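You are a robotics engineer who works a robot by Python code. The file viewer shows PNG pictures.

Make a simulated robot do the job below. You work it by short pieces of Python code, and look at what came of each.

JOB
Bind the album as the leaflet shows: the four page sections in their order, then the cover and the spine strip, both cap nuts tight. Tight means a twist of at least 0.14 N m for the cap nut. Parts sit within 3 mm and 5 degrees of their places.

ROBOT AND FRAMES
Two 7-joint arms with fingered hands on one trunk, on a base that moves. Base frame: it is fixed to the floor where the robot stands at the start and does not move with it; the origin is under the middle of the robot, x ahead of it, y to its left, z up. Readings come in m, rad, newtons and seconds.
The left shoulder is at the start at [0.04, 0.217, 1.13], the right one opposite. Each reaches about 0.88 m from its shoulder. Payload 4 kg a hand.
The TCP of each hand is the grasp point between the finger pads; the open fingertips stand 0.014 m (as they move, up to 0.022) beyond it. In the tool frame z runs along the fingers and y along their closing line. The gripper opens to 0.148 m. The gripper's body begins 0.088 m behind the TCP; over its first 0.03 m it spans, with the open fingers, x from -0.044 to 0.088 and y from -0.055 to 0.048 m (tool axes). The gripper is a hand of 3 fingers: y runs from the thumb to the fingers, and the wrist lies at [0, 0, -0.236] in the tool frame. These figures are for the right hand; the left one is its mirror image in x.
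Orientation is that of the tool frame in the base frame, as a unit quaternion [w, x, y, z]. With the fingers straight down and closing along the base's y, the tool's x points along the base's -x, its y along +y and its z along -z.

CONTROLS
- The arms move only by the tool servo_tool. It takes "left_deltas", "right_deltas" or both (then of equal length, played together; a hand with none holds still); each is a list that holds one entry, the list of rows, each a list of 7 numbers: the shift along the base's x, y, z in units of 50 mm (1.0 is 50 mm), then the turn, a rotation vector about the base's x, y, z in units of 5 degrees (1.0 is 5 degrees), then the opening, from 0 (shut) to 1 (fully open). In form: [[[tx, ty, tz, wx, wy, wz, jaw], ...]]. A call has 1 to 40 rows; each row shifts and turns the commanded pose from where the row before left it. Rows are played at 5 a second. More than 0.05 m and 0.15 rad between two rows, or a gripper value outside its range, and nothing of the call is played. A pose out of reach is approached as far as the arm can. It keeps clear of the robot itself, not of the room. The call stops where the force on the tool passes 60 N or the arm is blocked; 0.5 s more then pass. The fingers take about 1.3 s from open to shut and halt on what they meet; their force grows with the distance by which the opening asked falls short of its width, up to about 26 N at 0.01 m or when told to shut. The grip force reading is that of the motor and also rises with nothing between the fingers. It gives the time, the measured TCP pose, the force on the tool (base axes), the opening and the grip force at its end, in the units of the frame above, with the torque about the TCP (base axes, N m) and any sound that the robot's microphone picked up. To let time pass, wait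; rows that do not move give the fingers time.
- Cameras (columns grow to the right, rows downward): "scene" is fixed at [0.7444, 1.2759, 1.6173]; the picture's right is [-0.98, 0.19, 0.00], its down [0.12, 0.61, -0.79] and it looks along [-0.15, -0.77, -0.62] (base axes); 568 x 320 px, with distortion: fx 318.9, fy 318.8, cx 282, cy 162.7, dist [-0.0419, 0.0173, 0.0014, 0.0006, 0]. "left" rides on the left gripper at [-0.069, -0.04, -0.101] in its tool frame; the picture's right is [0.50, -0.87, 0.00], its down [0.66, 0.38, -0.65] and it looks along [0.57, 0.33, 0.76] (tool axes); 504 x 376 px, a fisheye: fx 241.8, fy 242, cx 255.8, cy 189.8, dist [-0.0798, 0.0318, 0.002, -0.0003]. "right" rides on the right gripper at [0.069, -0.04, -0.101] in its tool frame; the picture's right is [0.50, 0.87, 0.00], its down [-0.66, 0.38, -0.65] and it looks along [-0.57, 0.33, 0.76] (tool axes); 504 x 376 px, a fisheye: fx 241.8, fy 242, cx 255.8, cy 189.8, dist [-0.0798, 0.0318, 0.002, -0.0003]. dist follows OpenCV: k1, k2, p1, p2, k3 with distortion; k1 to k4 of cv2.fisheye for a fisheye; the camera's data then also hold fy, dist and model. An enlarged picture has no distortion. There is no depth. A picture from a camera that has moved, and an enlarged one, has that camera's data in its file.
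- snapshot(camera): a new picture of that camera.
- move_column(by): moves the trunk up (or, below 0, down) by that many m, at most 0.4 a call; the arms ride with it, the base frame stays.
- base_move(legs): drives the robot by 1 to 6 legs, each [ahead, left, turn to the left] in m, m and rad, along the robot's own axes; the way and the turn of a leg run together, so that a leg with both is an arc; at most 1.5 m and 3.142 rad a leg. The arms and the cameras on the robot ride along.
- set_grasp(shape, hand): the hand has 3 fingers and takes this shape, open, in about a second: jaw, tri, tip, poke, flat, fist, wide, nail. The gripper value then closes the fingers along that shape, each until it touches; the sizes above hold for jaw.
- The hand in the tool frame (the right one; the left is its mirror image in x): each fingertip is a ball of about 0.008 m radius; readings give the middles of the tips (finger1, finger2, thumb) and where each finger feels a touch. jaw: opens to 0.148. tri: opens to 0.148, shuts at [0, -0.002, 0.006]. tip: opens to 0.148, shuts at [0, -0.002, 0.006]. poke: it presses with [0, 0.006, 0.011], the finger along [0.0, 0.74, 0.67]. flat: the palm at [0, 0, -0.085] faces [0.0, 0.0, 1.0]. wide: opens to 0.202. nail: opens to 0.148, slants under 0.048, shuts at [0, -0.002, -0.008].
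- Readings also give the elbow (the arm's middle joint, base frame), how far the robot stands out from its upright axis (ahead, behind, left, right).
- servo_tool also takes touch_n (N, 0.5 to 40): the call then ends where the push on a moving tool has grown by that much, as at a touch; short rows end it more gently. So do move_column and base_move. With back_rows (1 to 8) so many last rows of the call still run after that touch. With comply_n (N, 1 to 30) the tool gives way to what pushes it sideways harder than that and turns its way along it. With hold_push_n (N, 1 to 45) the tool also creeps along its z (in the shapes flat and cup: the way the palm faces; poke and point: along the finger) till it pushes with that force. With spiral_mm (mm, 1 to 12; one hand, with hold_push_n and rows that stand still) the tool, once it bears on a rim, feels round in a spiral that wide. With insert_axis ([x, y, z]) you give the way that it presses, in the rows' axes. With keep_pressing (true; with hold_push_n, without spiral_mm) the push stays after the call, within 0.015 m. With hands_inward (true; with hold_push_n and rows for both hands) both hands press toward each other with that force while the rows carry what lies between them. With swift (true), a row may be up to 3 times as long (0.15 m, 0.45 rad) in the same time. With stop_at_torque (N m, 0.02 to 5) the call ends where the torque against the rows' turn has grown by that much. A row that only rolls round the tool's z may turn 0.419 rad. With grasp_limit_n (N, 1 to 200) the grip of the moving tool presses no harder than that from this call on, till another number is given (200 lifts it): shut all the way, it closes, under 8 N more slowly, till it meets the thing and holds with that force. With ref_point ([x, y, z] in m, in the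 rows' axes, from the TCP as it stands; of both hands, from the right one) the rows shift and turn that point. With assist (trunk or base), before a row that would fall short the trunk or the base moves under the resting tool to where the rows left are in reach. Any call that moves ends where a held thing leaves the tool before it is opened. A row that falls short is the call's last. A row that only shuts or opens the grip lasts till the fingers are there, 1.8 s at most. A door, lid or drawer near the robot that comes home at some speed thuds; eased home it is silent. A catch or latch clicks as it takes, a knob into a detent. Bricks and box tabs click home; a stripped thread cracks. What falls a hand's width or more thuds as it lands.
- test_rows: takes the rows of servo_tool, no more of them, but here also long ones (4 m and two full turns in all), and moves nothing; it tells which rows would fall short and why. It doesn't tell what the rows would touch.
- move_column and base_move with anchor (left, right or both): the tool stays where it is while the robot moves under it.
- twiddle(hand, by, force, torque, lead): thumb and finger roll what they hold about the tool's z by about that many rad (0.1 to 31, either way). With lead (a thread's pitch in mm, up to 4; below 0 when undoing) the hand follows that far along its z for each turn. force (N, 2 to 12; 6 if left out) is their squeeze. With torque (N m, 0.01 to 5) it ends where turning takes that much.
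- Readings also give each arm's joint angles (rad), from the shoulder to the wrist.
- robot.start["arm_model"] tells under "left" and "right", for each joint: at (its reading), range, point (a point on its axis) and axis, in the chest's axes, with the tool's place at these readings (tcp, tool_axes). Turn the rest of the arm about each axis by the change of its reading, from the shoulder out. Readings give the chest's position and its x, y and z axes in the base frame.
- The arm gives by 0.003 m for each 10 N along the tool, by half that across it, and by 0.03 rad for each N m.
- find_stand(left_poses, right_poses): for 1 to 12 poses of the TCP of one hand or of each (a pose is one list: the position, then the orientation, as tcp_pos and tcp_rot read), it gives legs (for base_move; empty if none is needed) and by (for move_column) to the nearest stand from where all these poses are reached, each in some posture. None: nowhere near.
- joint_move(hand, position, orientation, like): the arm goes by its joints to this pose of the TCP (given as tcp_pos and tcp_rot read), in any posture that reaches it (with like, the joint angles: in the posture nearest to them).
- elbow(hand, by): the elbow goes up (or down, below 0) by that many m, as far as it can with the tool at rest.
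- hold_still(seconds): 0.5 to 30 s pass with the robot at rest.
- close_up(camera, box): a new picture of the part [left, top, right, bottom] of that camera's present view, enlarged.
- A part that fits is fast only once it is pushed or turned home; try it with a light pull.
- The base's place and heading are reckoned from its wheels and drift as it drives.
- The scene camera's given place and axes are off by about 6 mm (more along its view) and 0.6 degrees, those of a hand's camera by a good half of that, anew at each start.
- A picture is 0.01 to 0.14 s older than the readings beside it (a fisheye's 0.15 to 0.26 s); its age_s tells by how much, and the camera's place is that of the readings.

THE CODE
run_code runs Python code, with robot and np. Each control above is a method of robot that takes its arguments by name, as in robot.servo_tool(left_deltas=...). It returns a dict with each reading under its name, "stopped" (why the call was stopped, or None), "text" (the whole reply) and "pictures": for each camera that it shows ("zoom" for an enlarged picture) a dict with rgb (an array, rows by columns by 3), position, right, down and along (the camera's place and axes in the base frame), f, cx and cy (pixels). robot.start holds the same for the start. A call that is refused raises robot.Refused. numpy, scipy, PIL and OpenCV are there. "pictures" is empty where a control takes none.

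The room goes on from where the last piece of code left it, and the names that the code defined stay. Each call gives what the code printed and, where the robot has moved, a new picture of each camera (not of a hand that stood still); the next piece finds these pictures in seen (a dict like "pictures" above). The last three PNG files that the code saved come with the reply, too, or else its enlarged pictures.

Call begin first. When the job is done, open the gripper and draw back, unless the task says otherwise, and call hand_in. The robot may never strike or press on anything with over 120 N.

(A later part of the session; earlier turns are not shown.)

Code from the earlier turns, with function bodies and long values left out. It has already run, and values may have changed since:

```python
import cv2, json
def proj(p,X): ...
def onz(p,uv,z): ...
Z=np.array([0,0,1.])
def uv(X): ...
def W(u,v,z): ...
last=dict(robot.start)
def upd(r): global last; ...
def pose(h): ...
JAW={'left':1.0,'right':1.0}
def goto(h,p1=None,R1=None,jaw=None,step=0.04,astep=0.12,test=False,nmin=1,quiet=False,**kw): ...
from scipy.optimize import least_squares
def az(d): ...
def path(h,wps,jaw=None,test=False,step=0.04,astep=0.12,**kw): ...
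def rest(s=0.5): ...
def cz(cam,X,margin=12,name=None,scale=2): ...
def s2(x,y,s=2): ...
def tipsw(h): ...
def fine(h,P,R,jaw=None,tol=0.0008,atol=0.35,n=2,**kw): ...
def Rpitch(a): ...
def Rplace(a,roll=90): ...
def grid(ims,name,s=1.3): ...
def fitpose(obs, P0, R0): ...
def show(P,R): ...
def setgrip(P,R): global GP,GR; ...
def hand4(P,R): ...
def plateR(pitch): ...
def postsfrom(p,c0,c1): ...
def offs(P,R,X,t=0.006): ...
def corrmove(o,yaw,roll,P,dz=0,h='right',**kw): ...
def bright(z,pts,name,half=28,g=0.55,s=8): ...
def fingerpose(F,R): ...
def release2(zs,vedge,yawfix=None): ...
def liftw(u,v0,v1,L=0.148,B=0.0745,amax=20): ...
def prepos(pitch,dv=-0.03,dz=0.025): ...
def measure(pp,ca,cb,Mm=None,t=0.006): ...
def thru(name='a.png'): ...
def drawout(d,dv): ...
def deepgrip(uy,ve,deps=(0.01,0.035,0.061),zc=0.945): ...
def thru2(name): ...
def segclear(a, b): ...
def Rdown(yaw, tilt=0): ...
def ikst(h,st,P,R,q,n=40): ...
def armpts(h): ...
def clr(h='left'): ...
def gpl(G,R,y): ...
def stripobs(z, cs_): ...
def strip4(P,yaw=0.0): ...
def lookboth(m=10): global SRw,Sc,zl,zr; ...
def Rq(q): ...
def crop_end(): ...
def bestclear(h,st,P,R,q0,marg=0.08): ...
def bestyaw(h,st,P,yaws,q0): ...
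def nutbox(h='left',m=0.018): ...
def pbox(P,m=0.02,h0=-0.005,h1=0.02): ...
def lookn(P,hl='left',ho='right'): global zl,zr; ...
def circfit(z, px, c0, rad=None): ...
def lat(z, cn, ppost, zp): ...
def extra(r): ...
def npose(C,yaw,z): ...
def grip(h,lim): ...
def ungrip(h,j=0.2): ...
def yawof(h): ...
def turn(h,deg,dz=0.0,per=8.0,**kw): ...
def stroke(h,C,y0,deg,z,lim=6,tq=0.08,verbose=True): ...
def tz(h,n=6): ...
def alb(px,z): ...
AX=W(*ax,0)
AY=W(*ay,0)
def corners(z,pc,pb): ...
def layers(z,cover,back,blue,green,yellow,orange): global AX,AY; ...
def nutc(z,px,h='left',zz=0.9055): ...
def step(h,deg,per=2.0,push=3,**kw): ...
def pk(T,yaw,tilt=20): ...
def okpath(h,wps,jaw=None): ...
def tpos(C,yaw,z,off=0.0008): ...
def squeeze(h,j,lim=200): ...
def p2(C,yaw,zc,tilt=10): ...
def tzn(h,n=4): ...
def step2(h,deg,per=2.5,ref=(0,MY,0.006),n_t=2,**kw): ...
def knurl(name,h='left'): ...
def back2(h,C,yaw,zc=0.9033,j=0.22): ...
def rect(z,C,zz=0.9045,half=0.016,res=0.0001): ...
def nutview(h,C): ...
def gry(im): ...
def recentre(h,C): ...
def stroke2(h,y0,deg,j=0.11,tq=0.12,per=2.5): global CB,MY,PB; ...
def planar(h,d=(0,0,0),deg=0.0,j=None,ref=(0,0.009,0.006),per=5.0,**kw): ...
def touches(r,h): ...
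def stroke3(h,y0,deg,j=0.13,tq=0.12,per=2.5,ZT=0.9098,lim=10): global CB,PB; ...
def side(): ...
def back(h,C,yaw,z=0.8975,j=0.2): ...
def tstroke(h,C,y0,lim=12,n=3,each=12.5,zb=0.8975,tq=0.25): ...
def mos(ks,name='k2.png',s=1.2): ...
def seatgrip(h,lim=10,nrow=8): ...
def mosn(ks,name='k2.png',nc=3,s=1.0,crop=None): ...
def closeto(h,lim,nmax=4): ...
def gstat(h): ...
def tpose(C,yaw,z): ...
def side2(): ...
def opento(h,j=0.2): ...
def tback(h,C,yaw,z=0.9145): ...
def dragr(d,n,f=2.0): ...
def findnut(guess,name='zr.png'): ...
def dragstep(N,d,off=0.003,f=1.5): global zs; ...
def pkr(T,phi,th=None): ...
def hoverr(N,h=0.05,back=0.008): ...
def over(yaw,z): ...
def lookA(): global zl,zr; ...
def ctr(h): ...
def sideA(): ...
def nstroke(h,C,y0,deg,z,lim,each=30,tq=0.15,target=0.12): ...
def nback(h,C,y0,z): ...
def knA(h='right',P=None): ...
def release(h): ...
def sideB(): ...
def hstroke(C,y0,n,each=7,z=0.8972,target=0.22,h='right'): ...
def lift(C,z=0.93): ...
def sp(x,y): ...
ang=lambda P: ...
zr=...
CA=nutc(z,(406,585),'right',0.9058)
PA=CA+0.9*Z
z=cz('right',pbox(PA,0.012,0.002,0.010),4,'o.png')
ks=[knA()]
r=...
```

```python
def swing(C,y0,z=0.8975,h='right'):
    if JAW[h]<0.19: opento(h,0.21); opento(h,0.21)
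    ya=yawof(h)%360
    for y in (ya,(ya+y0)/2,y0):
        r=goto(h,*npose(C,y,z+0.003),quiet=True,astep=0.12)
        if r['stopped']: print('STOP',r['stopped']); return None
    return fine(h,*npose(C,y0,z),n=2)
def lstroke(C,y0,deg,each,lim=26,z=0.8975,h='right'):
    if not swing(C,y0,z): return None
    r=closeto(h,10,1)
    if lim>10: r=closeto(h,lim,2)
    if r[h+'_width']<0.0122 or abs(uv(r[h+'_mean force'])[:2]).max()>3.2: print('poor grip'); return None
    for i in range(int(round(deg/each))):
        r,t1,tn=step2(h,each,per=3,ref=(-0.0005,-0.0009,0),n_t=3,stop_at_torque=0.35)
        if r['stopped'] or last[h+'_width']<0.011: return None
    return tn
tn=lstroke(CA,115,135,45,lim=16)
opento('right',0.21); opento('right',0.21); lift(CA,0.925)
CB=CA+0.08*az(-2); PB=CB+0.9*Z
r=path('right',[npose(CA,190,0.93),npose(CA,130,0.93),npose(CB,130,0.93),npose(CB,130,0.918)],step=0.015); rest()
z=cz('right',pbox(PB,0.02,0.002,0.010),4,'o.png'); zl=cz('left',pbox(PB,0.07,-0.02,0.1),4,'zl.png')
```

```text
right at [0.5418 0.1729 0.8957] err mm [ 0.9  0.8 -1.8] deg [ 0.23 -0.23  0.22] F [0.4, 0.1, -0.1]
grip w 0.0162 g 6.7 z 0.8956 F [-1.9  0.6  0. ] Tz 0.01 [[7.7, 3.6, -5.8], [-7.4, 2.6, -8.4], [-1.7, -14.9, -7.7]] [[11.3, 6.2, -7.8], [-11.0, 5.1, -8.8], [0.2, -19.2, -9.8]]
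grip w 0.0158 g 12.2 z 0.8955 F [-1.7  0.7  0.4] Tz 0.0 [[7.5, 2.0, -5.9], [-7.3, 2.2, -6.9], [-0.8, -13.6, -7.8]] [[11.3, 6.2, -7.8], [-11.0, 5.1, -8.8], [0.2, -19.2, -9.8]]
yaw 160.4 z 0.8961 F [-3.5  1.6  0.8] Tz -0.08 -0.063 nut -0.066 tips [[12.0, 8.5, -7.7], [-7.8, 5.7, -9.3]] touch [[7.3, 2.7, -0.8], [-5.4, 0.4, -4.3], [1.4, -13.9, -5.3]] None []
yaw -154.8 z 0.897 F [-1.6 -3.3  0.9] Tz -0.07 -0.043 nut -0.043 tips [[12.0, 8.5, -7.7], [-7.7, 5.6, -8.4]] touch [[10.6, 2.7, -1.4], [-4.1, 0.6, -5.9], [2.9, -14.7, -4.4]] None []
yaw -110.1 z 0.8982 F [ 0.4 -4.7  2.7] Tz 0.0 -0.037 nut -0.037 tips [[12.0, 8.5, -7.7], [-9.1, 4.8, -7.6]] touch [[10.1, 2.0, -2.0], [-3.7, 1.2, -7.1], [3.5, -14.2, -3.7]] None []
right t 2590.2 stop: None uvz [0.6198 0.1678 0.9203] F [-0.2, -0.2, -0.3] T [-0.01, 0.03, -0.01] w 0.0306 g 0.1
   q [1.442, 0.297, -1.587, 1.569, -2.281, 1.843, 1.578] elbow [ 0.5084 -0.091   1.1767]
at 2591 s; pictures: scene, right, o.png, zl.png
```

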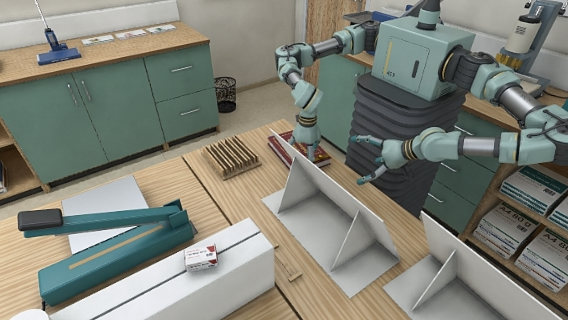

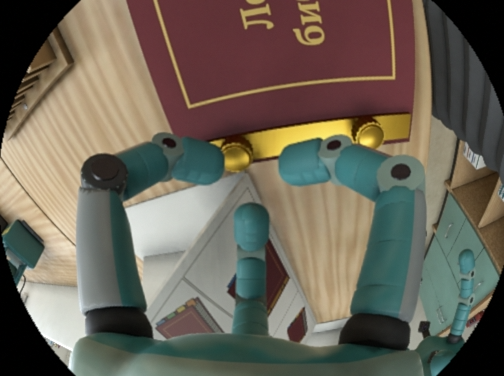

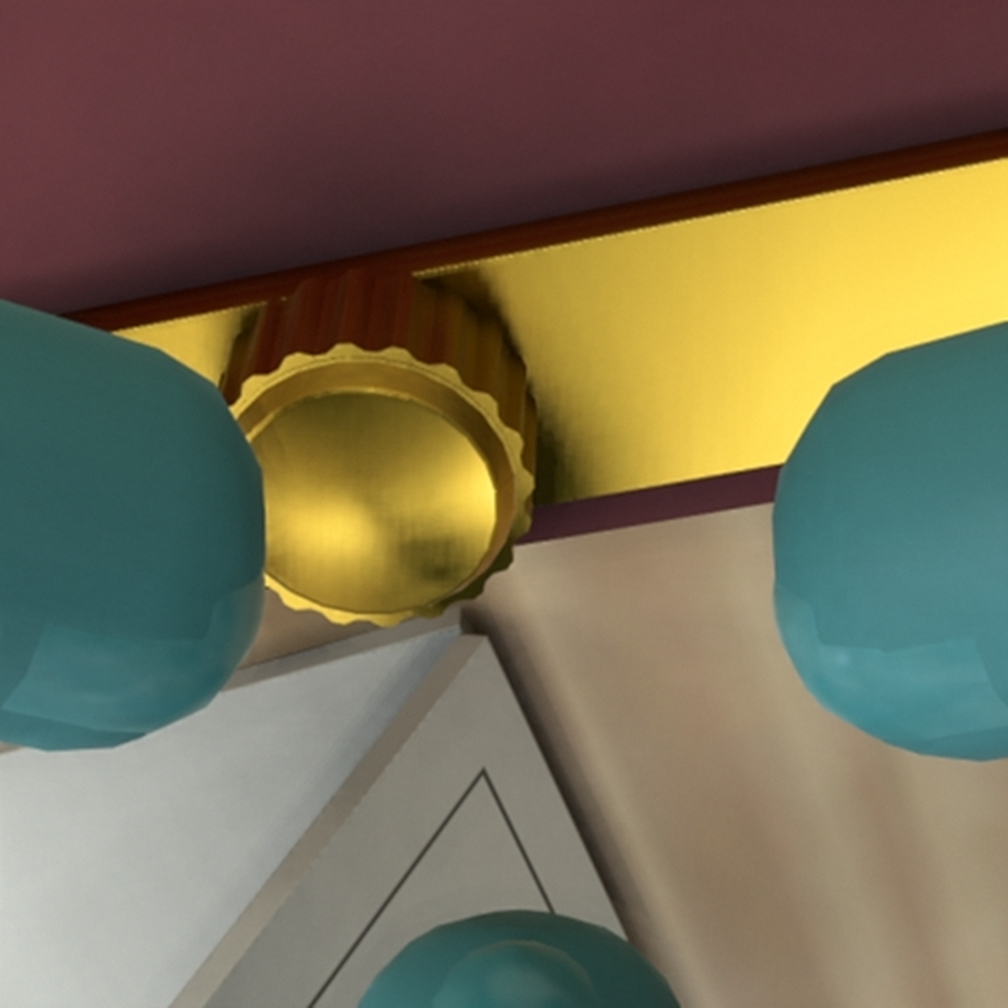

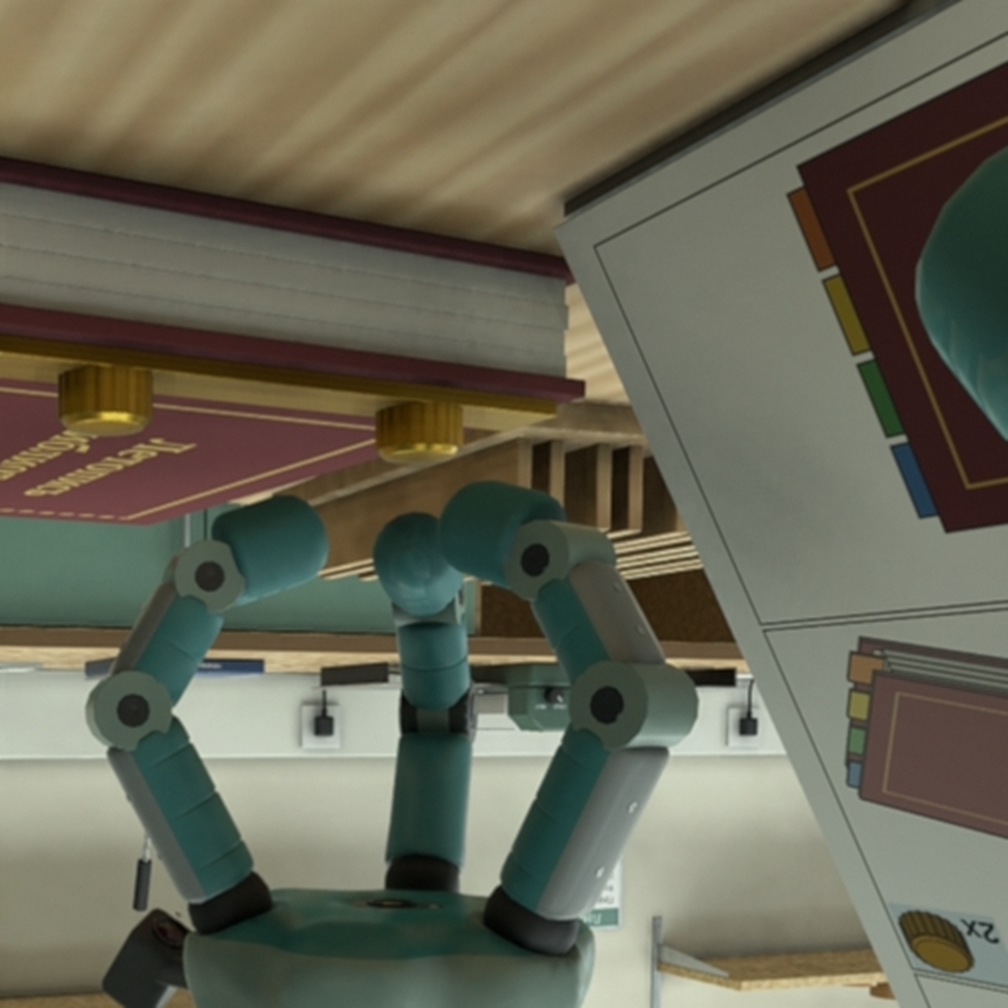

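```python
def nutin(h='right',n=3):
    T=[]
    for i in range(n):
        r=rest(); t=touches(r,h)
        if all(x is not None for x in t): T.append(np.array(t)[:,:2])
    if not T: return None
    T=np.mean(T,0); s=least_squares(lambda c:np.linalg.norm(T-c,axis=1)-9.5,[0,-1.2]); return np.r_[s.x/1000,0]
def xstroke(C,y0,deg,n,lim=26,z=0.8975,target=None,h='right',nt=3):
    # returns updated centre and last torque; turns about the felt centre
    if not swing(C,y0,z): return C,None,[]
    r=closeto(h,10,1); c=nutin(h)
    if c is None: print('no touch'); return C,None,[]
    p,R=pose(h); Cn=p+R.apply(c); Cn[2]=0; print('felt',(c*1000).round(1),uv(Cn))
    if np.linalg.norm(c[:2]-[0,-0.0012])>0.0018:
        opento(h,0.2); fine(h,*npose(Cn,y0,z),n=2); r=closeto(h,10,1); c=nutin(h); p,R=pose(h); Cn=p+R.apply(c); Cn[2]=0; print('felt',(c*1000).round(1),uv(Cn))
    if lim>10: r=closeto(h,lim,3)
    if r[h+'_width']<0.0122 or abs(uv(r[h+'_mean force'])[:2]).max()>3.2: print('poor grip'); return Cn,None,[]
    ks=[knA()]
    for i in range(n):
        r,t1,tn=step2(h,deg/n,per=2.5,ref=tuple(c),n_t=nt,stop_at_torque=0.33); ks.append(knA())
        if r['stopped'] or last[h+'_width']<0.011: print('STOP',r['stopped']); return Cn,None,ks
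        if target and tn>target: break
    return (Cn+C)/2,tn,ks
CB=nutc(z,(368,503),'right',0.9058); PB=CB+0.9*Z
goto('right',*npose(CB,132,0.915),step=0.01,quiet=True); goto('right',*npose(CB,132,0.9005),step=0.005,quiet=True,touch_n=3)
for s in range(2):
    CB,tn,ks=xstroke(CB,132,60,3)
    if tn is None: break
mosn(ks,nc=2,s=1)
```

```text
nut centre [0.6286 0.1633 0.    ]
right at [0.6292 0.1648 0.8976] err mm [1.4 0.6 0.1] deg [ 0.04 -0.23  0.2 ] F [0.2, 0.2, 0.5]
grip w 0.015 g 10.2 z 0.8975 F [-2.  -0.8  0.8] Tz 0.0 [[8.8, 5.4, -6.4], [-8.3, 4.0, -6.2], [1.4, -10.1, -4.9]] [[14.7, 6.8, -7.5], [-12.1, 6.9, -8.5], [-0.4, -15.1, -8.7]]
felt [ 0.9 -0.3  0. ] [0.6287 0.1644 0.    ]
grip w 0.0147 g 25.9 z 0.8973 F [-1.5 -0.2  0.4] Tz 0.06 [[9.2, 4.8, -3.1], [-8.4, 2.7, -3.4], [1.9, -9.7, -3.0]] [[14.7, 7.4, -8.7], [-12.1, 6.9, -8.5], [-0.4, -15.1, -8.7]]
yaw 151.8 z 0.8974 F [-2.3  0.5  0.6] Tz -0.18 -0.207 nut -0.204 tips [[12.9, 7.9, -8.8], [-12.2, 5.2, -9.5]] touch [[9.0, 2.9, -2.9], [-7.5, 4.4, -2.8], [-1.3, -9.1, -4.3]] None []
yaw 172.1 z 0.8977 F [-2.   0.2  0.9] Tz -0.14 -0.157 nut -0.155 tips [[13.0, 7.8, -8.8], [-11.0, 7.2, -8.8]] touch [[10.2, 3.0, -2.7], [-7.0, 3.6, -2.7], [1.3, -10.0, -3.1]] None []
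yaw -168.0 z 0.8972 F [-0.1  1.6  0.7] Tz -0.21 -0.12 nut -0.121 tips [[13.0, 7.8, -8.8], [-12.1, 6.5, -9.1]] touch [[9.3, 3.0, -3.5], [-6.3, 3.4, -3.2], [1.1, -11.7, -3.2]] None []
right at [0.6286 0.1656 0.8981] err mm [0.7 0.9 0.6] deg [-0.09 -0.13  0.2 ] F [0.0, -0.2, -1.0]
grip w 0.0154 g 10.0 z 0.8994 F [-0.3  0.4  1.2] Tz -0.02 [[7.5, 3.4, -3.4], [-6.5, 3.9, -3.6], [-0.3, -12.1, -5.3]] [[11.9, 6.4, -8.0], [-10.7, 5.7, -9.9], [-0.2, -17.2, -9.4]]
felt [-0.1 -2.7  0. ] [0.6296 0.1649 0.    ]
grip w 0.0149 g 25.8 z 0.8993 F [ 0.5 -1.1  1.5] Tz -0.03 [[9.0, 2.7, -1.9], [-7.7, 4.2, -3.0], [-0.3, -11.2, -2.6]] [[12.0, 7.4, -8.8], [-10.7, 7.2, -9.4], [-0.2, -17.2, -9.4]]
yaw 151.9 z 0.8985 F [-1.6 -1.1  1. ] Tz -0.14 -0.143 nut -0.139 tips [[12.2, 7.7, -7.9], [-11.1, 6.8, -9.1]] touch [[9.4, 0.8, -2.3], [-7.1, 4.4, -3.3], [-1.1, -11.2, -2.9]] None []
yaw 172.0 z 0.8985 F [-0.4  0.8  3.3] Tz -0.14 -0.137 nut -0.139 tips [[12.2, 7.7, -7.9], [-11.0, 7.3, -9.2]] touch [[8.9, 2.6, -2.8], [-6.2, 5.5, -3.0], [-1.2, -10.6, -3.2]] None []
yaw -167.8 z 0.8983 F [-0.1  1.8  3.4] Tz -0.13 -0.133 nut -0.138 tips [[12.2, 7.7, -7.9], [-11.0, 7.3, -9.2]] touch [[9.8, 2.2, -1.9], [-6.7, 5.1, -3.0], [-0.9, -10.9, -3.3]] None []
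at 2646 s; pictures: scene, right, k2.png
```

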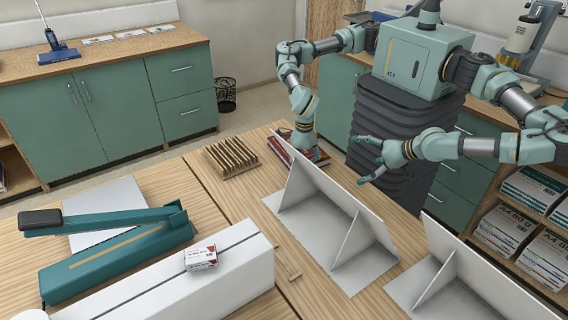

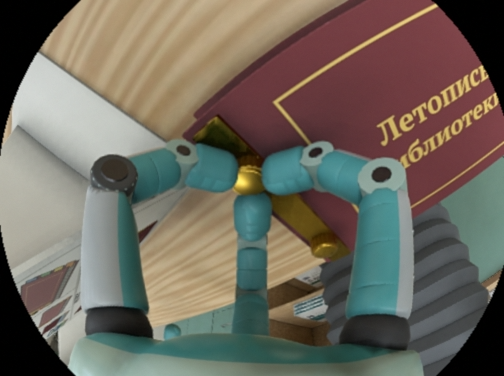

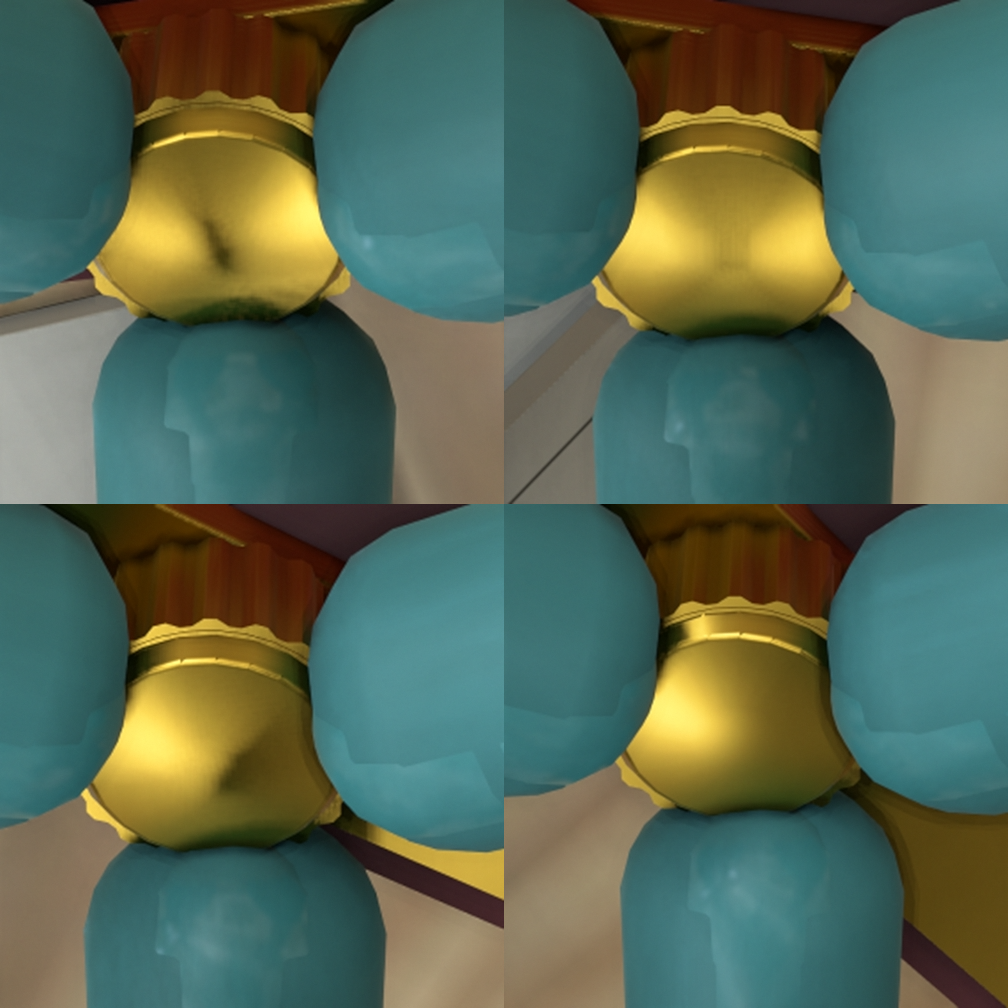

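```python
for s in range(4):
    CB,tn,ks=xstroke(CB,132,60,2,lim=26 if s<2 else 18)
    if tn is None or abs(tn)<0.025: break
print(uv(CB)); mosn(ks,nc=3,s=0.9)
```

```text
right at [0.6298 0.1658 0.8986] err mm [1.4 0.6 1.1] deg [ 0.09  0.13 -0.21] F [0.5, 0.1, -0.8]
grip w 0.0151 g 5.0 z 0.9003 F [0.9 0.9 1.9] Tz -0.01 [[9.8, 3.8, -2.8], [-5.6, 3.8, -3.5], [0.0, -11.2, -3.8]] [[12.6, 8.1, -9.1], [-10.5, 5.7, -8.5], [0.3, -16.4, -9.4]]
felt [ 2.  -1.9  0. ] [0.6292 0.1625 0.    ]
right at [0.6287 0.1621 0.8981] err mm [ 0.3 -1.2  0.6] deg [-0.19 -0.26  0.36] F [0.4, 0.9, -0.3]
grip w 0.0145 g 10.1 z 0.898 F [-2.1  1.5  0.1] Tz -0.03 [[8.0, 4.1, -6.9], [-9.9, 5.1, -5.9], [-0.2, -9.0, -5.9]] [[12.9, 6.9, -8.8], [-14.2, 8.3, -7.5], [0.0, -13.8, -8.9]]
felt [-0.9  0.4  0. ] [0.6288 0.1634 0.    ]
grip w 0.0137 g 25.9 z 0.898 F [-0.5  1.  -0. ] Tz -0.06 [[7.7, 4.4, -4.0], [-8.5, 6.0, -3.0], [-0.9, -9.1, -3.4]] [[12.9, 6.9, -8.8], [-13.8, 7.9, -7.6], [0.0, -13.8, -8.9]]
yaw 162.0 z 0.8982 F [0.1 2.2 1. ] Tz -0.1 -0.087 nut -0.086 tips [[11.8, 7.1, -7.7], [-14.0, 7.8, -8.1]] touch [[8.2, 4.4, -4.0], [-9.1, 5.7, -3.6], [-2.3, -8.9, -3.6]] None []
yaw -167.8 z 0.8975 F [0.  2.6 0.4] Tz -0.07 -0.07 nut -0.068 tips [[11.8, 7.1, -7.7], [-13.2, 8.4, -8.2]] touch [[7.7, 3.9, -3.8], [-7.7, 5.7, -3.7], [-1.7, -8.8, -4.6]] None []
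right at [0.6278 0.166  0.8966] err mm [-0.4  1.3 -0.9] deg [ 0.34  0.06 -0.05] F [1.0, 0.0, 0.6]
grip w 0.0159 g 6.7 z 0.8963 F [-1.2 -0.5  0. ] Tz -0.05 [[8.5, 4.0, -8.6], [-5.8, 4.0, -7.8], [-0.5, -12.7, -7.6]] [[12.2, 8.0, -7.5], [-10.8, 5.4, -9.2], [-0.7, -17.8, -9.2]]
felt [ 0.6 -2.8  0. ] [0.6291 0.1633 0.    ]
grip w 0.0153 g 17.9 z 0.8963 F [-0.5 -0.4  0.2] Tz 0.03 [[9.0, 3.7, -4.7], [-5.5, 3.3, -4.7], [0.0, -13.4, -6.4]] [[11.4, 7.4, -7.6], [-10.3, 6.4, -8.6], [-0.7, -17.8, -9.2]]
yaw 161.6 z 0.8979 F [-1.2 -2.  -0.3] Tz -0.05 -0.1 nut -0.093 tips [[12.3, 7.8, -8.2], [-10.6, 7.0, -9.6]] touch [[8.6, 2.7, -2.9], [-7.0, 2.8, -4.1], [-0.6, -11.6, -4.5]] None []
yaw -168.2 z 0.897 F [-0.3 -2.7 -0. ] Tz -0.06 -0.04 nut -0.032 tips [[13.2, 7.5, -8.3], [-10.6, 7.4, -9.3]] touch [[9.6, 2.7, -4.1], [-6.3, 4.1, -5.3], [-0.1, -11.7, -3.9]] None []
right at [0.627  0.1637 0.8981] err mm [-1.2 -0.8  0.6] deg [ 0.24 -0.08 -0.05] F [0.7, 0.2, -0.1]
grip w 0.0159 g 6.5 z 0.8984 F [-0.9  1.   0.7] Tz 0.01 [[5.7, 3.2, -7.2], [-7.9, 4.0, -6.0], [0.0, -11.6, -7.8]] [[11.3, 6.5, -9.2], [-11.9, 7.9, -8.2], [-0.2, -18.3, -7.9]]
felt [-1.3 -3.   0. ] [0.63   0.1626 0.    ]
right at [0.6294 0.1639 0.8978] err mm [0.2 0.4 0.3] deg [-0.15  0.21 -0.05] F [0.3, -0.1, -0.3]
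grip w 0.0154 g 9.8 z 0.8976 F [-0.3  1.1 -0.2] Tz -0.04 [[7.9, 4.2, -7.1], [-7.6, 5.4, -6.6], [-0.4, -9.7, -7.2]] [[12.9, 7.1, -9.2], [-12.9, 5.9, -9.2], [0.0, -14.1, -8.4]]
felt [-0.3 -0.2  0. ] [0.6296 0.1641 0.    ]
grip w 0.0153 g 18.1 z 0.8976 F [-0.6  1.2  0. ] Tz -0.02 [[8.2, 3.5, -4.5], [-7.9, 5.6, -4.9], [0.4, -9.9, -5.8]] [[12.9, 7.1, -9.2], [-12.9, 5.9, -9.2], [0.0, -14.1, -8.4]]
yaw 161.8 z 0.8976 F [2.3 1.1 1. ] Tz -0.03 -0.027 nut -0.026 tips [[13.0, 6.5, -8.9], [-12.9, 5.9, -9.2]] touch [[8.2, 3.0, -5.2], [-8.1, 4.8, -4.7], [-0.7, -10.2, -5.3]] None []
yaw -168.3 z 0.8977 F [-1.7 -0.4  0.6] Tz -0.03 -0.007 nut -0.007 tips [[13.0, 6.5, -8.9], [-12.9, 5.9, -9.2]] touch [[8.0, 3.2, -4.8], [-8.4, 4.3, -5.9], [1.0, -10.0, -5.3]] None []
[0.6293 0.1639 0.    ]
at 2752 s; pictures: scene, k2.png
```

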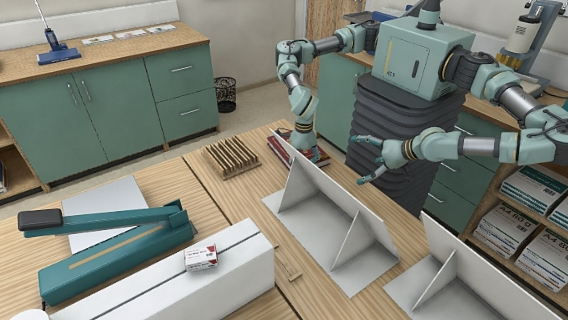

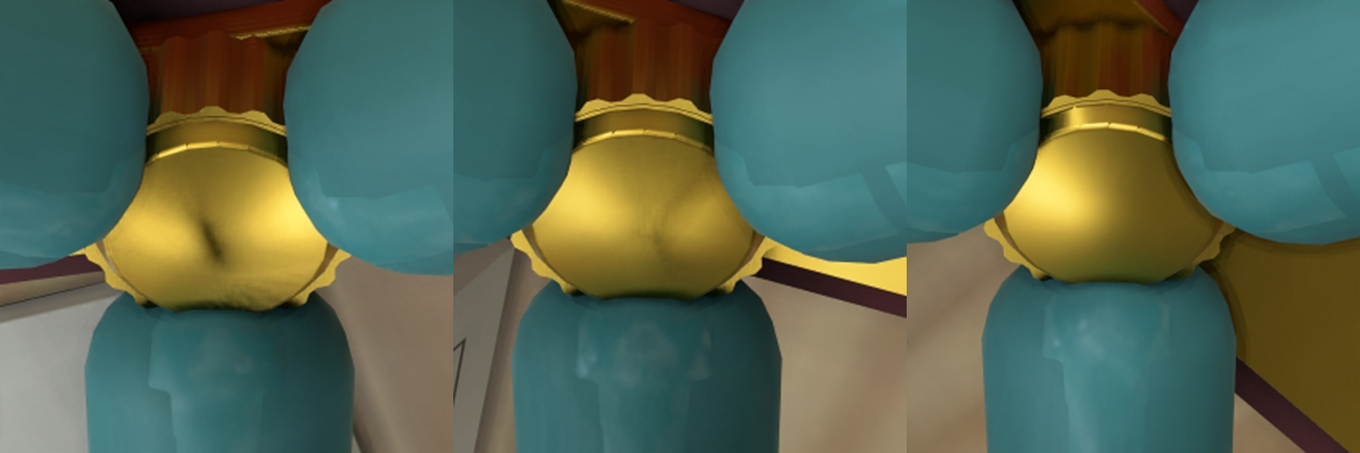

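```python
CB,tn,ks=xstroke(CB,132,60,1,lim=10)
opento('right',0.21); opento('right',0.21); lift(CB,0.925)
CA=CB+0.08*az(180-6); PA=CA+0.9*Z
r=path('right',[npose(CA,190,0.93),npose(CA,120,0.93),npose(CA,120,0.915)],step=0.015); rest()
z=cz('right',pbox(PA,0.02,0.002,0.010),4,'o.png')
```

```text
right at [0.6294 0.1636 0.898 ] err mm [ 0.9 -1.2  0.5] deg [-0.24  0.08 -0.11] F [0.5, -0.4, 0.5]
grip w 0.016 g 10.2 z 0.8982 F [-0.7  0.7  1.3] Tz -0.01 [[8.4, 2.9, -3.9], [-6.3, 4.6, -4.8], [0.4, -11.9, -5.9]] [[12.2, 6.2, -8.8], [-11.7, 7.4, -8.6], [0.1, -17.9, -8.9]]
felt [ 0.8 -1.6  0. ] [0.6299 0.162  0.    ]
yaw -168.1 z 0.8982 F [ 2.5 -0.1  1.2] Tz -0.03 -0.01 nut -0.011 tips [[11.7, 8.1, -8.8], [-10.0, 7.0, -8.6]] touch [[7.5, 3.1, -4.5], [-6.5, 4.0, -3.2], [-0.3, -12.3, -4.9]] None []
right t 2784.6 stop: None uvz [0.5487 0.1724 0.9154] F [-0.8, -0.1, 0.2] T [0.0, -0.01, -0.02] w 0.0305 g 0.2
   q [1.386, 0.34, -1.555, 1.857, -2.37, 1.916, 1.953] elbow [ 0.5043 -0.1068  1.1575]
at 2785 s; pictures: scene, right, o.png
```

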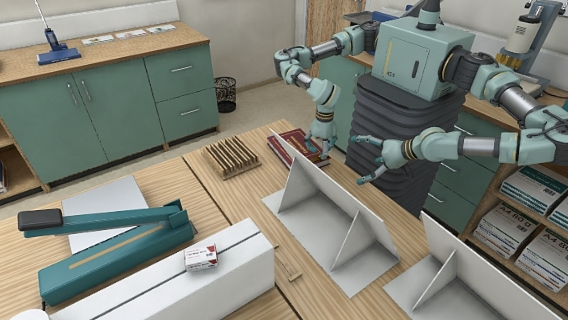

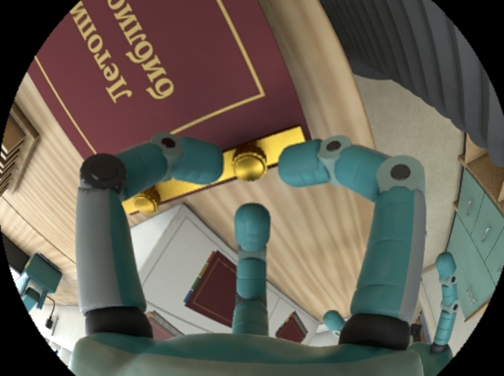

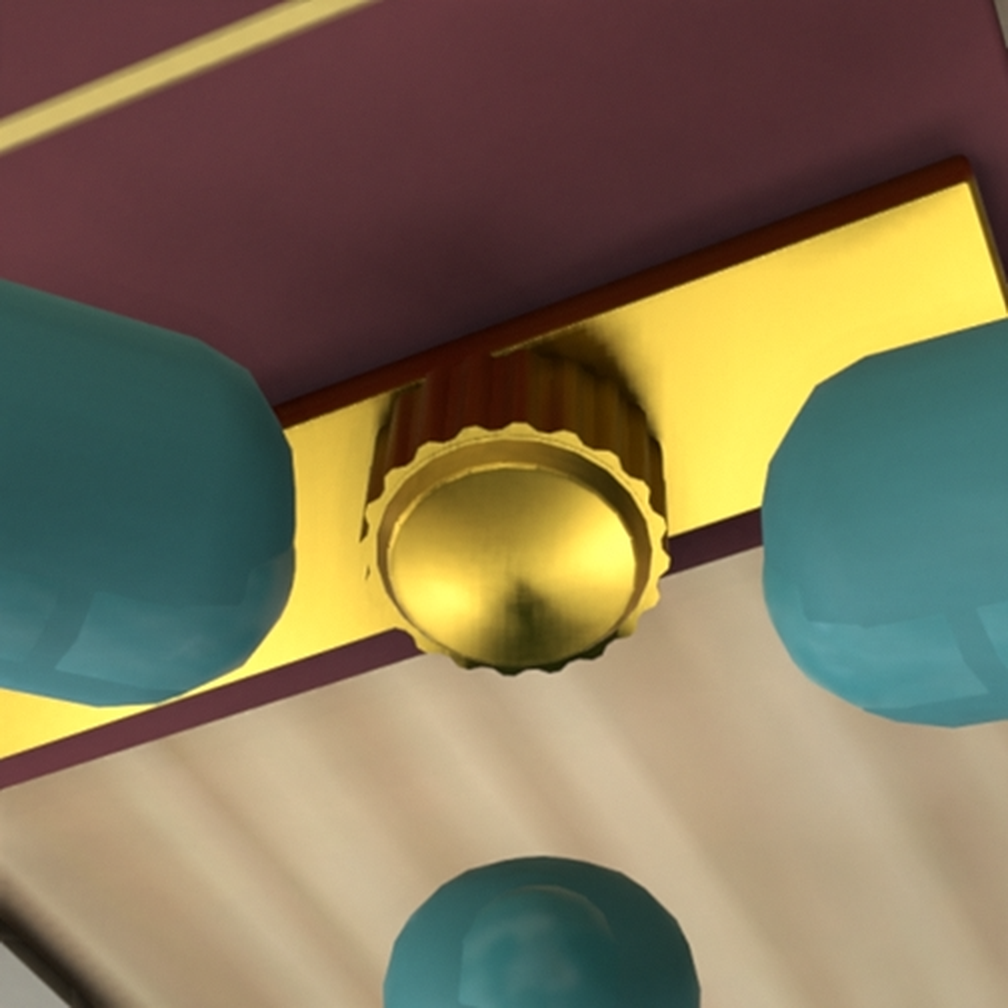

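```python
CA=nutc(z,(513,567),'right',0.9058); PA=CA+0.9*Z
goto('right',*npose(CA,120,0.9005),step=0.005,quiet=True,touch_n=3)
CA,tn,ks=xstroke(CA,120,120,3,lim=10)
opento('right',0.21); opento('right',0.21); lift(CA,0.935)
def foreview(du=0.0):
    global zr
    m=(CA+CB)/2; ax=(CB-CA)/np.linalg.norm(CB-CA); ay=np.cross(Z,ax); ya=np.degrees(np.arctan2(*uv(ax)[[1,0]]))
    P=m-0.25*ay+0.98*Z; wps=[(np.r_[pose('right')[0][:2],1.0],pose('right')[1]),(P+0.02*Z,Rdown(150+ya)),(P,Rdown(150+ya))]
    r=path('right',wps[:1]); r=path('right',wps[1:],jaw=0.95 if last['right_shape']!='poke' else 0.0); rest()
    e=m-0.215*ay
    zr=cz('right',[e+a*ax+zz*Z for a in (-0.088,0.088) for zz in (0.86,0.895)],6,'zr.png')
foreview()
```

```text
nut centre [0.5507 0.173  0.    ]
right at [0.5506 0.1737 0.8982] err mm [ 0.5 -0.4  0.7] deg [ 0.01 -0.23 -0.22] F [0.6, -0.1, 0.1]
grip w 0.0158 g 9.9 z 0.8982 F [-1.6  0.1  0.5] Tz -0.06 [[8.5, 3.9, -4.5], [-7.9, 5.4, -5.3], [-0.9, -11.4, -4.7]] [[12.8, 6.9, -9.2], [-13.4, 7.8, -9.2], [-0.3, -16.4, -8.9]]
felt [ 0.4 -0.9  0. ] [0.5508 0.1731 0.    ]
yaw 159.9 z 0.8995 F [-0.7  0.2  3.8] Tz -0.06 -0.043 nut -0.043 tips [[12.8, 5.7, -9.5], [-12.2, 7.9, -8.9]] touch [[7.9, 3.9, -3.4], [-7.9, 3.1, -3.4], [0.1, -9.9, -3.2]] None []
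yaw -160.2 z 0.8984 F [-1.3  0.8  3.5] Tz -0.04 -0.03 nut -0.031 tips [[12.8, 5.7, -9.5], [-13.0, 7.0, -8.9]] touch [[8.2, 3.3, -2.9], [-8.6, 4.2, -3.5], [-0.9, -11.2, -3.2]] None []
yaw -120.1 z 0.8994 F [-0.  -0.3  5.5] Tz -0.01 -0.02 nut -0.02 tips [[12.3, 6.6, -8.7], [-12.6, 6.6, -9.1]] touch [[8.1, 1.3, -2.3], [-7.5, 4.0, -3.0], [-0.7, -10.6, -3.0]] None []
right t 2819.0 stop: None uvz [0.5486 0.175  1.0007] F [0.2, -0.5, 0.4] T [-0.01, -0.01, -0.02] w 0.0311 g 0.1
   q [1.773, 0.326, -1.777, 1.881, -1.929, 1.644, -0.007] elbow [ 0.5071 -0.1011  1.2916]
right t 2823.3 stop: None uvz [ 0.5602 -0.0821  0.9781] F [1.0, 0.5, -0.8] T [0.02, 0.03, 0.02] w 0.1389 g 0.0
   q [1.682, 0.984, -1.742, 1.988, -2.098, 1.775, 1.107] elbow [ 0.3851 -0.3     1.2438]
   off by [ 0.002  -0.0021 -0.0019] 0.1 deg
at 2824 s; pictures: scene, right, zr.png
```

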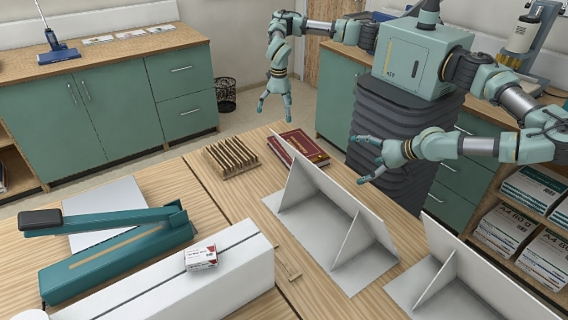

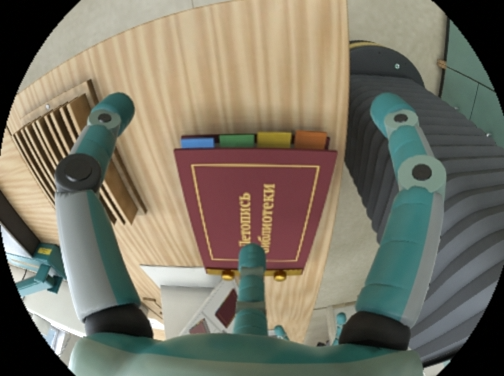

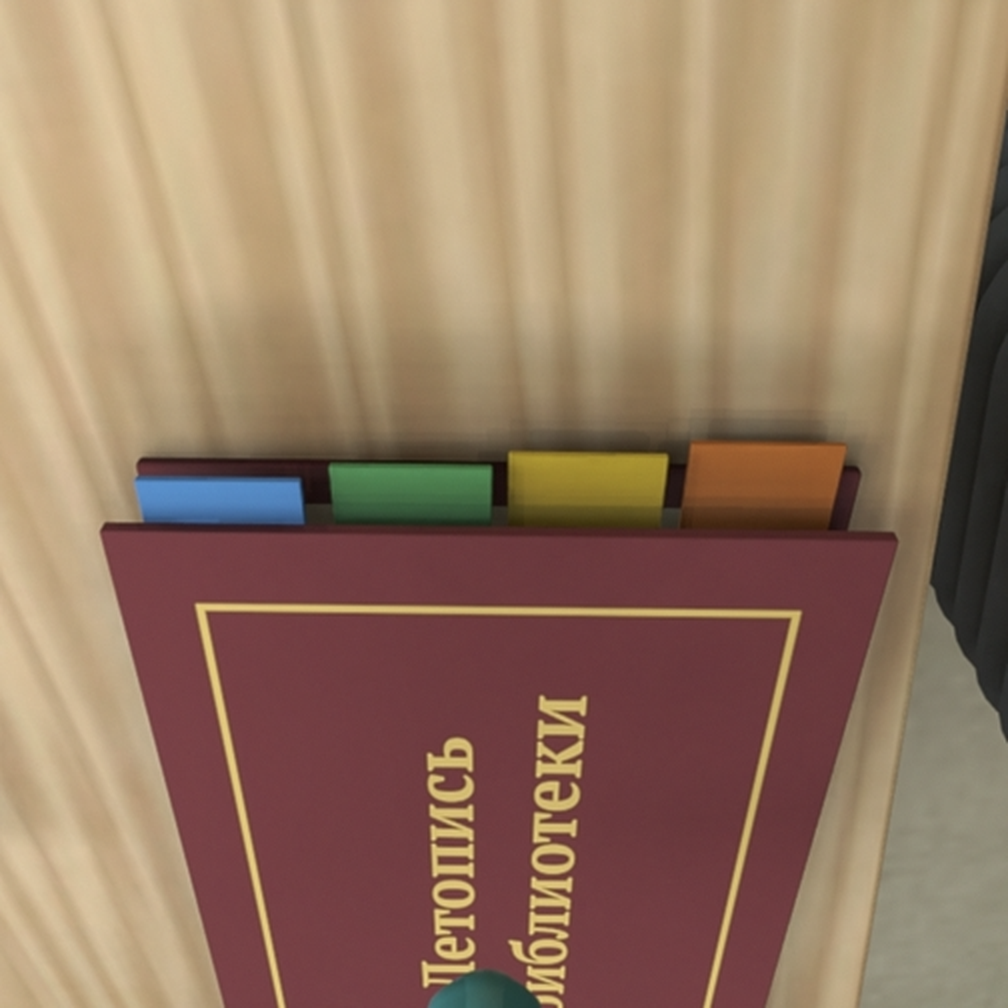

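```python
cv,bk=layers(zr,[(101,531),(898,541)],[(138,465),(861,474)],[(135,480),(303,481)],[(329,466),(493,468)],[(508,455),(669,457)],[(691,445),(847,447)])
print('back',uv(bk).round(4),'album centre',uv((bk.mean(0)+0.105*AY)))
```

```text
cover [[0.6395, -0.0566, 0.892], [0.4869, -0.0364, 0.892]] len 0.154 yaw -7.53 back len 0.1535 yaw -7.5
cover off -0.1 -0.6
blue off -1.8 -9.3 w 32.0
green off -1.0 -9.4 w 32.0
yellow off 1.0 -9.1 w 32.1
orange off 0.8 -8.8 w 31.9
back [[ 0.6394 -0.0559  0.8645]
 [ 0.4873 -0.0359  0.8645]] album centre [0.5771 0.0582 0.8645]
at 2824 s; pictures: none, as the robot has not moved
```

```python
wr=[(W(0.615,-0.14,1.0),Rdown(155))]
if okpath('right',wr): r=path('right',wr,step=0.02)
pl,Rl=pose('left'); print(yawof('left'))
wl=[(pl+W(-0.02,0.0,0.09),Rl),(W(0.48,0.30,1.06),Rdown(210)),(W(0.48,0.27,1.05),Rdown(130))]
wl2=[(W(0.48,0.22,1.03),Rdown(60)),(W(0.48,0.15,1.02),Rdown(0))]
if okpath('left',wl):
    r=path('left',wl)
    r=upd(robot.set_grasp(shape='poke',hand='left')); JAW['left']=0.0
    if okpath('left',wl2): r=path('left',wl2)
    wl3=[pk(W(0.47,0.04,0.96),-7.5,12),pk(W(0.472,-0.008,0.93),-7.5,12)]
    if okpath('left',wl3): r=path('left',wl3,step=0.02); rest(); print(uv(tipsw('left')))
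def fzoom(name='zr.png'):
    global zr
    m=(CA+CB)/2; ax=(CB-CA)/np.linalg.norm(CB-CA); ay=np.cross(Z,ax); e=m-0.215*ay
    zr=cz('right',[e+a*ax+zz*Z for a in (-0.092,0.088) for zz in (0.86,0.895)],6,name)
fzoom()
```

```text
right t 2825.4 stop: None uvz [ 0.6125 -0.1388  0.9999] F [-0.1, 0.1, 0.4] T [0.0, 0.0, 0.03] w 0.1389 g 0.0
   q [1.758, 0.981, -1.796, 1.709, -2.039, 1.794, 0.6] elbow [ 0.379  -0.3009  1.2578]
-143.13575812149887
left t 2830.6 stop: None uvz [0.4806 0.2699 1.0528] F [-0.1, 0.4, -0.6] T [0.0, 0.01, -0.02] w 0.1388 g 0.0
   q [2.119, 0.37, -1.988, 2.157, -1.611, 1.358, 0.333] elbow [0.4532 0.5269 1.3951]
left t 2837.5 stop: None uvz [0.4798 0.1506 1.018 ] F [-0.6, -0.3, 0.4] T [0.0, -0.01, 0.0] w 0.0 g 0.1
   q [2.018, 0.035, -1.948, 1.932, -1.606, 1.304, -1.784] elbow [0.4833 0.4077 1.3712]
left t 2840.0 stop: None uvz [ 0.4702 -0.0074  0.9388] F [0.7, 0.7, 0.7] T [0.0, -0.02, 0.01] w 0.0 g 0.0
   q [1.833, -0.412, -1.957, 1.593, -1.916, 1.339, -1.674] elbow [0.4669 0.2484 1.2957]
[[ 0.4702 -0.0233  0.9718]
 [ 0.4744  0.0082  0.972 ]
 [ 0.4709 -0.0077  0.9325]]
at 2840 s; pictures: scene, right, left, zr.png
```

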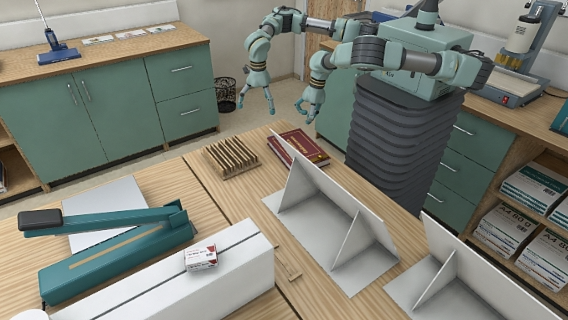

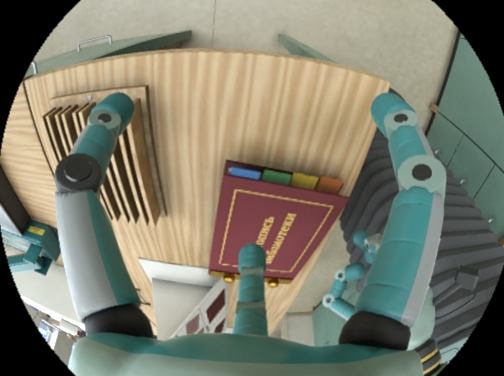

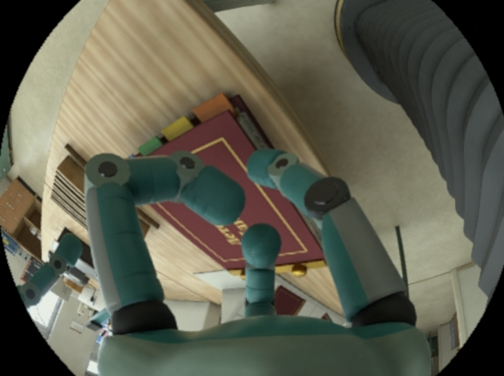

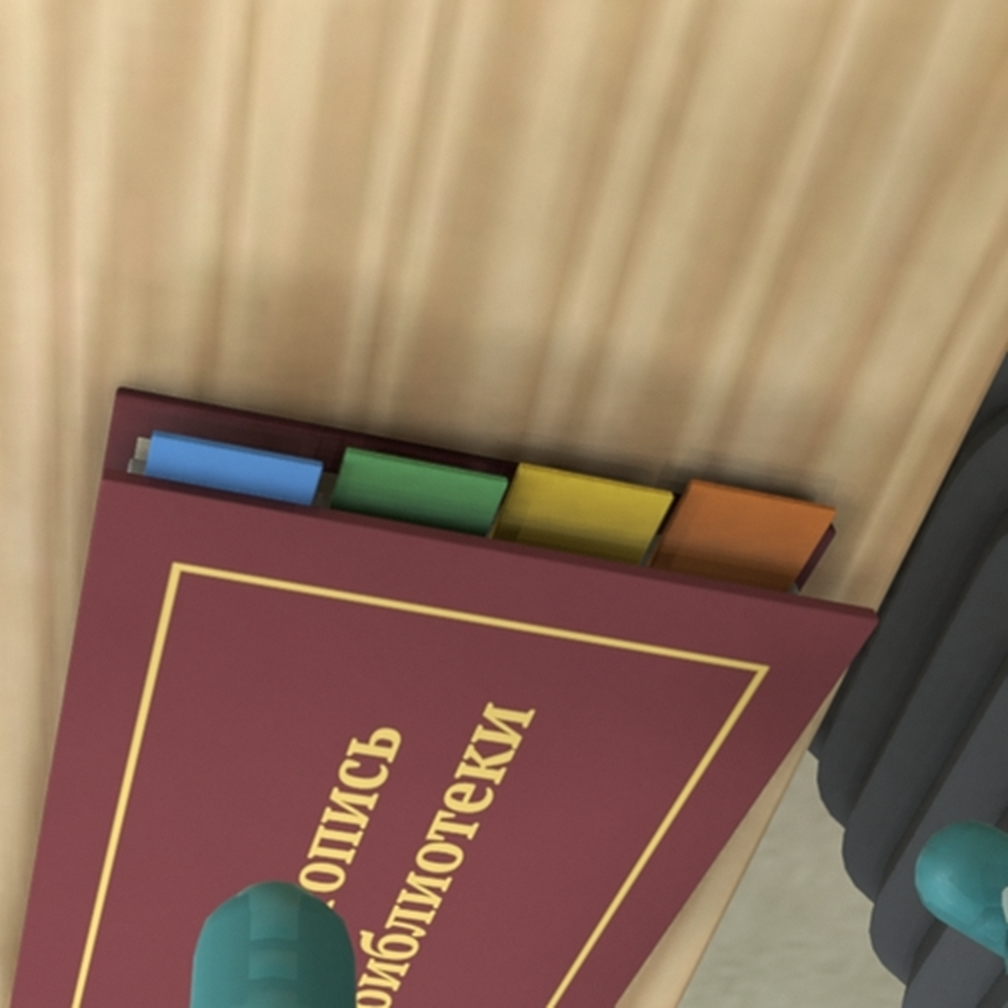

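```python
cv,bk=layers(zr,[(102,479),(878,619)],[(116,394),(836,533)],[(151,436),(322,465)],[(344,452),(508,480)],[(519,467),(673,494)],[(691,483),(836,511)])
print(uv(bk))
wl=[pk(W(0.472,-0.008,0.881),-7.5,12),pk(W(0.49,-0.010,0.881),-7.5,12)]
print(okpath('left',wl))
```

```text
cover [[0.64, -0.0572, 0.892], [0.4871, -0.0367, 0.892]] len 0.1542 yaw -7.61 back len 0.1543 yaw -7.85
cover off -0.1 -0.6
blue off -1.6 -9.1 w 31.7
green off -1.0 -9.3 w 32.2
yellow off 0.8 -9.1 w 31.9
orange off 0.4 -8.6 w 31.9
[[ 0.6401 -0.0569  0.8645]
 [ 0.4873 -0.0358  0.8645]]
True
at 2840 s; pictures: scene
```

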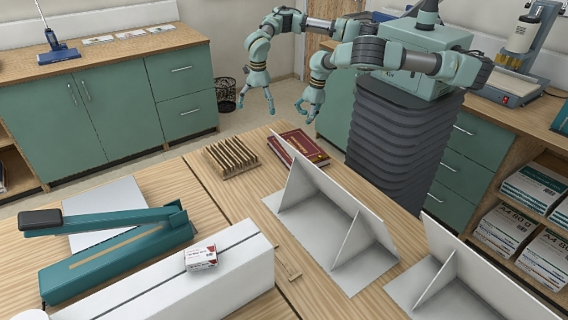

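```python
r=goto('left',*wl[0],step=0.01,touch_n=3); fine('left',*pk(W(0.478,-0.009,0.881),-7.5,12),n=2); print(uv(tipsw('left')[2]))
FEAT={'back':(np.array(bk[0])),'backN':np.array(bk[1]),'cover':onz(zr,[s2(176,566)],0.892)[0],'blue':onz(zr,[s2(322,465)],0.8875)[0],'green':onz(zr,[s2(508,480)],0.8815)[0],'yellow':onz(zr,[s2(519,467)],0.8755)[0],'orange':onz(zr,[s2(691,483)],0.8695)[0],'wood':onz(zr,[s2(420,250)],0.8614)[0]}
def patch(z,X,half=0.005,n=41):
    g=np.linspace(-half,half,n); Pp=np.array([[X+a*AX+b*AY for a in g] for b in g]).reshape(-1,3)
    px=proj(z,Pp).astype(np.float32).reshape(n,n,2); return cv2.remap(np.ascontiguousarray(z['rgb']).astype(np.float32),px[...,0],px[...,1],cv2.INTER_CUBIC)
Z0=zr
def track(z):
    out={}
    for k,X in FEAT.items():
        hf=0.02 if k=='wood' else 0.004; n=int(hf/0.0002)*2+1
        T=patch(Z0,X,hf,n); S=patch(z,X,hf+0.008,n+80); m=cv2.matchTemplate(S,T,cv2.TM_SQDIFF); j=np.unravel_index(m.argmin(),m.shape); out[k]=(round((j[1]-40)*0.2,1),round((j[0]-40)*0.2,1))
    return out
fzoom(); print(track(zr))
zl=cz('left',pbox(W(0.487,-0.01,0.88),0.025,-0.02,0.02),4,'zl.png')
```

```text
left t 2843.0 stop: None uvz [ 0.4704 -0.0087  0.8852] F [-0.1, -0.9, -0.2] T [-0.02, -0.04, 0.02] w 0.0 g 0.0
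left at [ 0.4765 -0.0088  0.8884] err mm [ 0.5 -0.1  0.7] deg [ 0.01  0.04 -0.28] F [0.2, 0.7, 0.8]
[ 0.4773 -0.009   0.8823]
{'back': (np.float64(-0.2), np.float64(0.4)), 'backN': (np.float64(-0.4), np.float64(-1.6)), 'cover': (np.float64(-0.4), np.float64(0.4)), 'blue': (np.float64(-0.4), np.float64(0.4)), 'green': (np.float64(-0.4), np.float64(0.4)), 'yellow': (np.float64(-0.4), np.float64(0.4)), 'orange': (np.float64(-0.4), np.float64(0.4)), 'wood': (np.float64(-0.2), np.float64(-1.2))}
at 2846 s; pictures: scene, left, zr.png, zl.png
```

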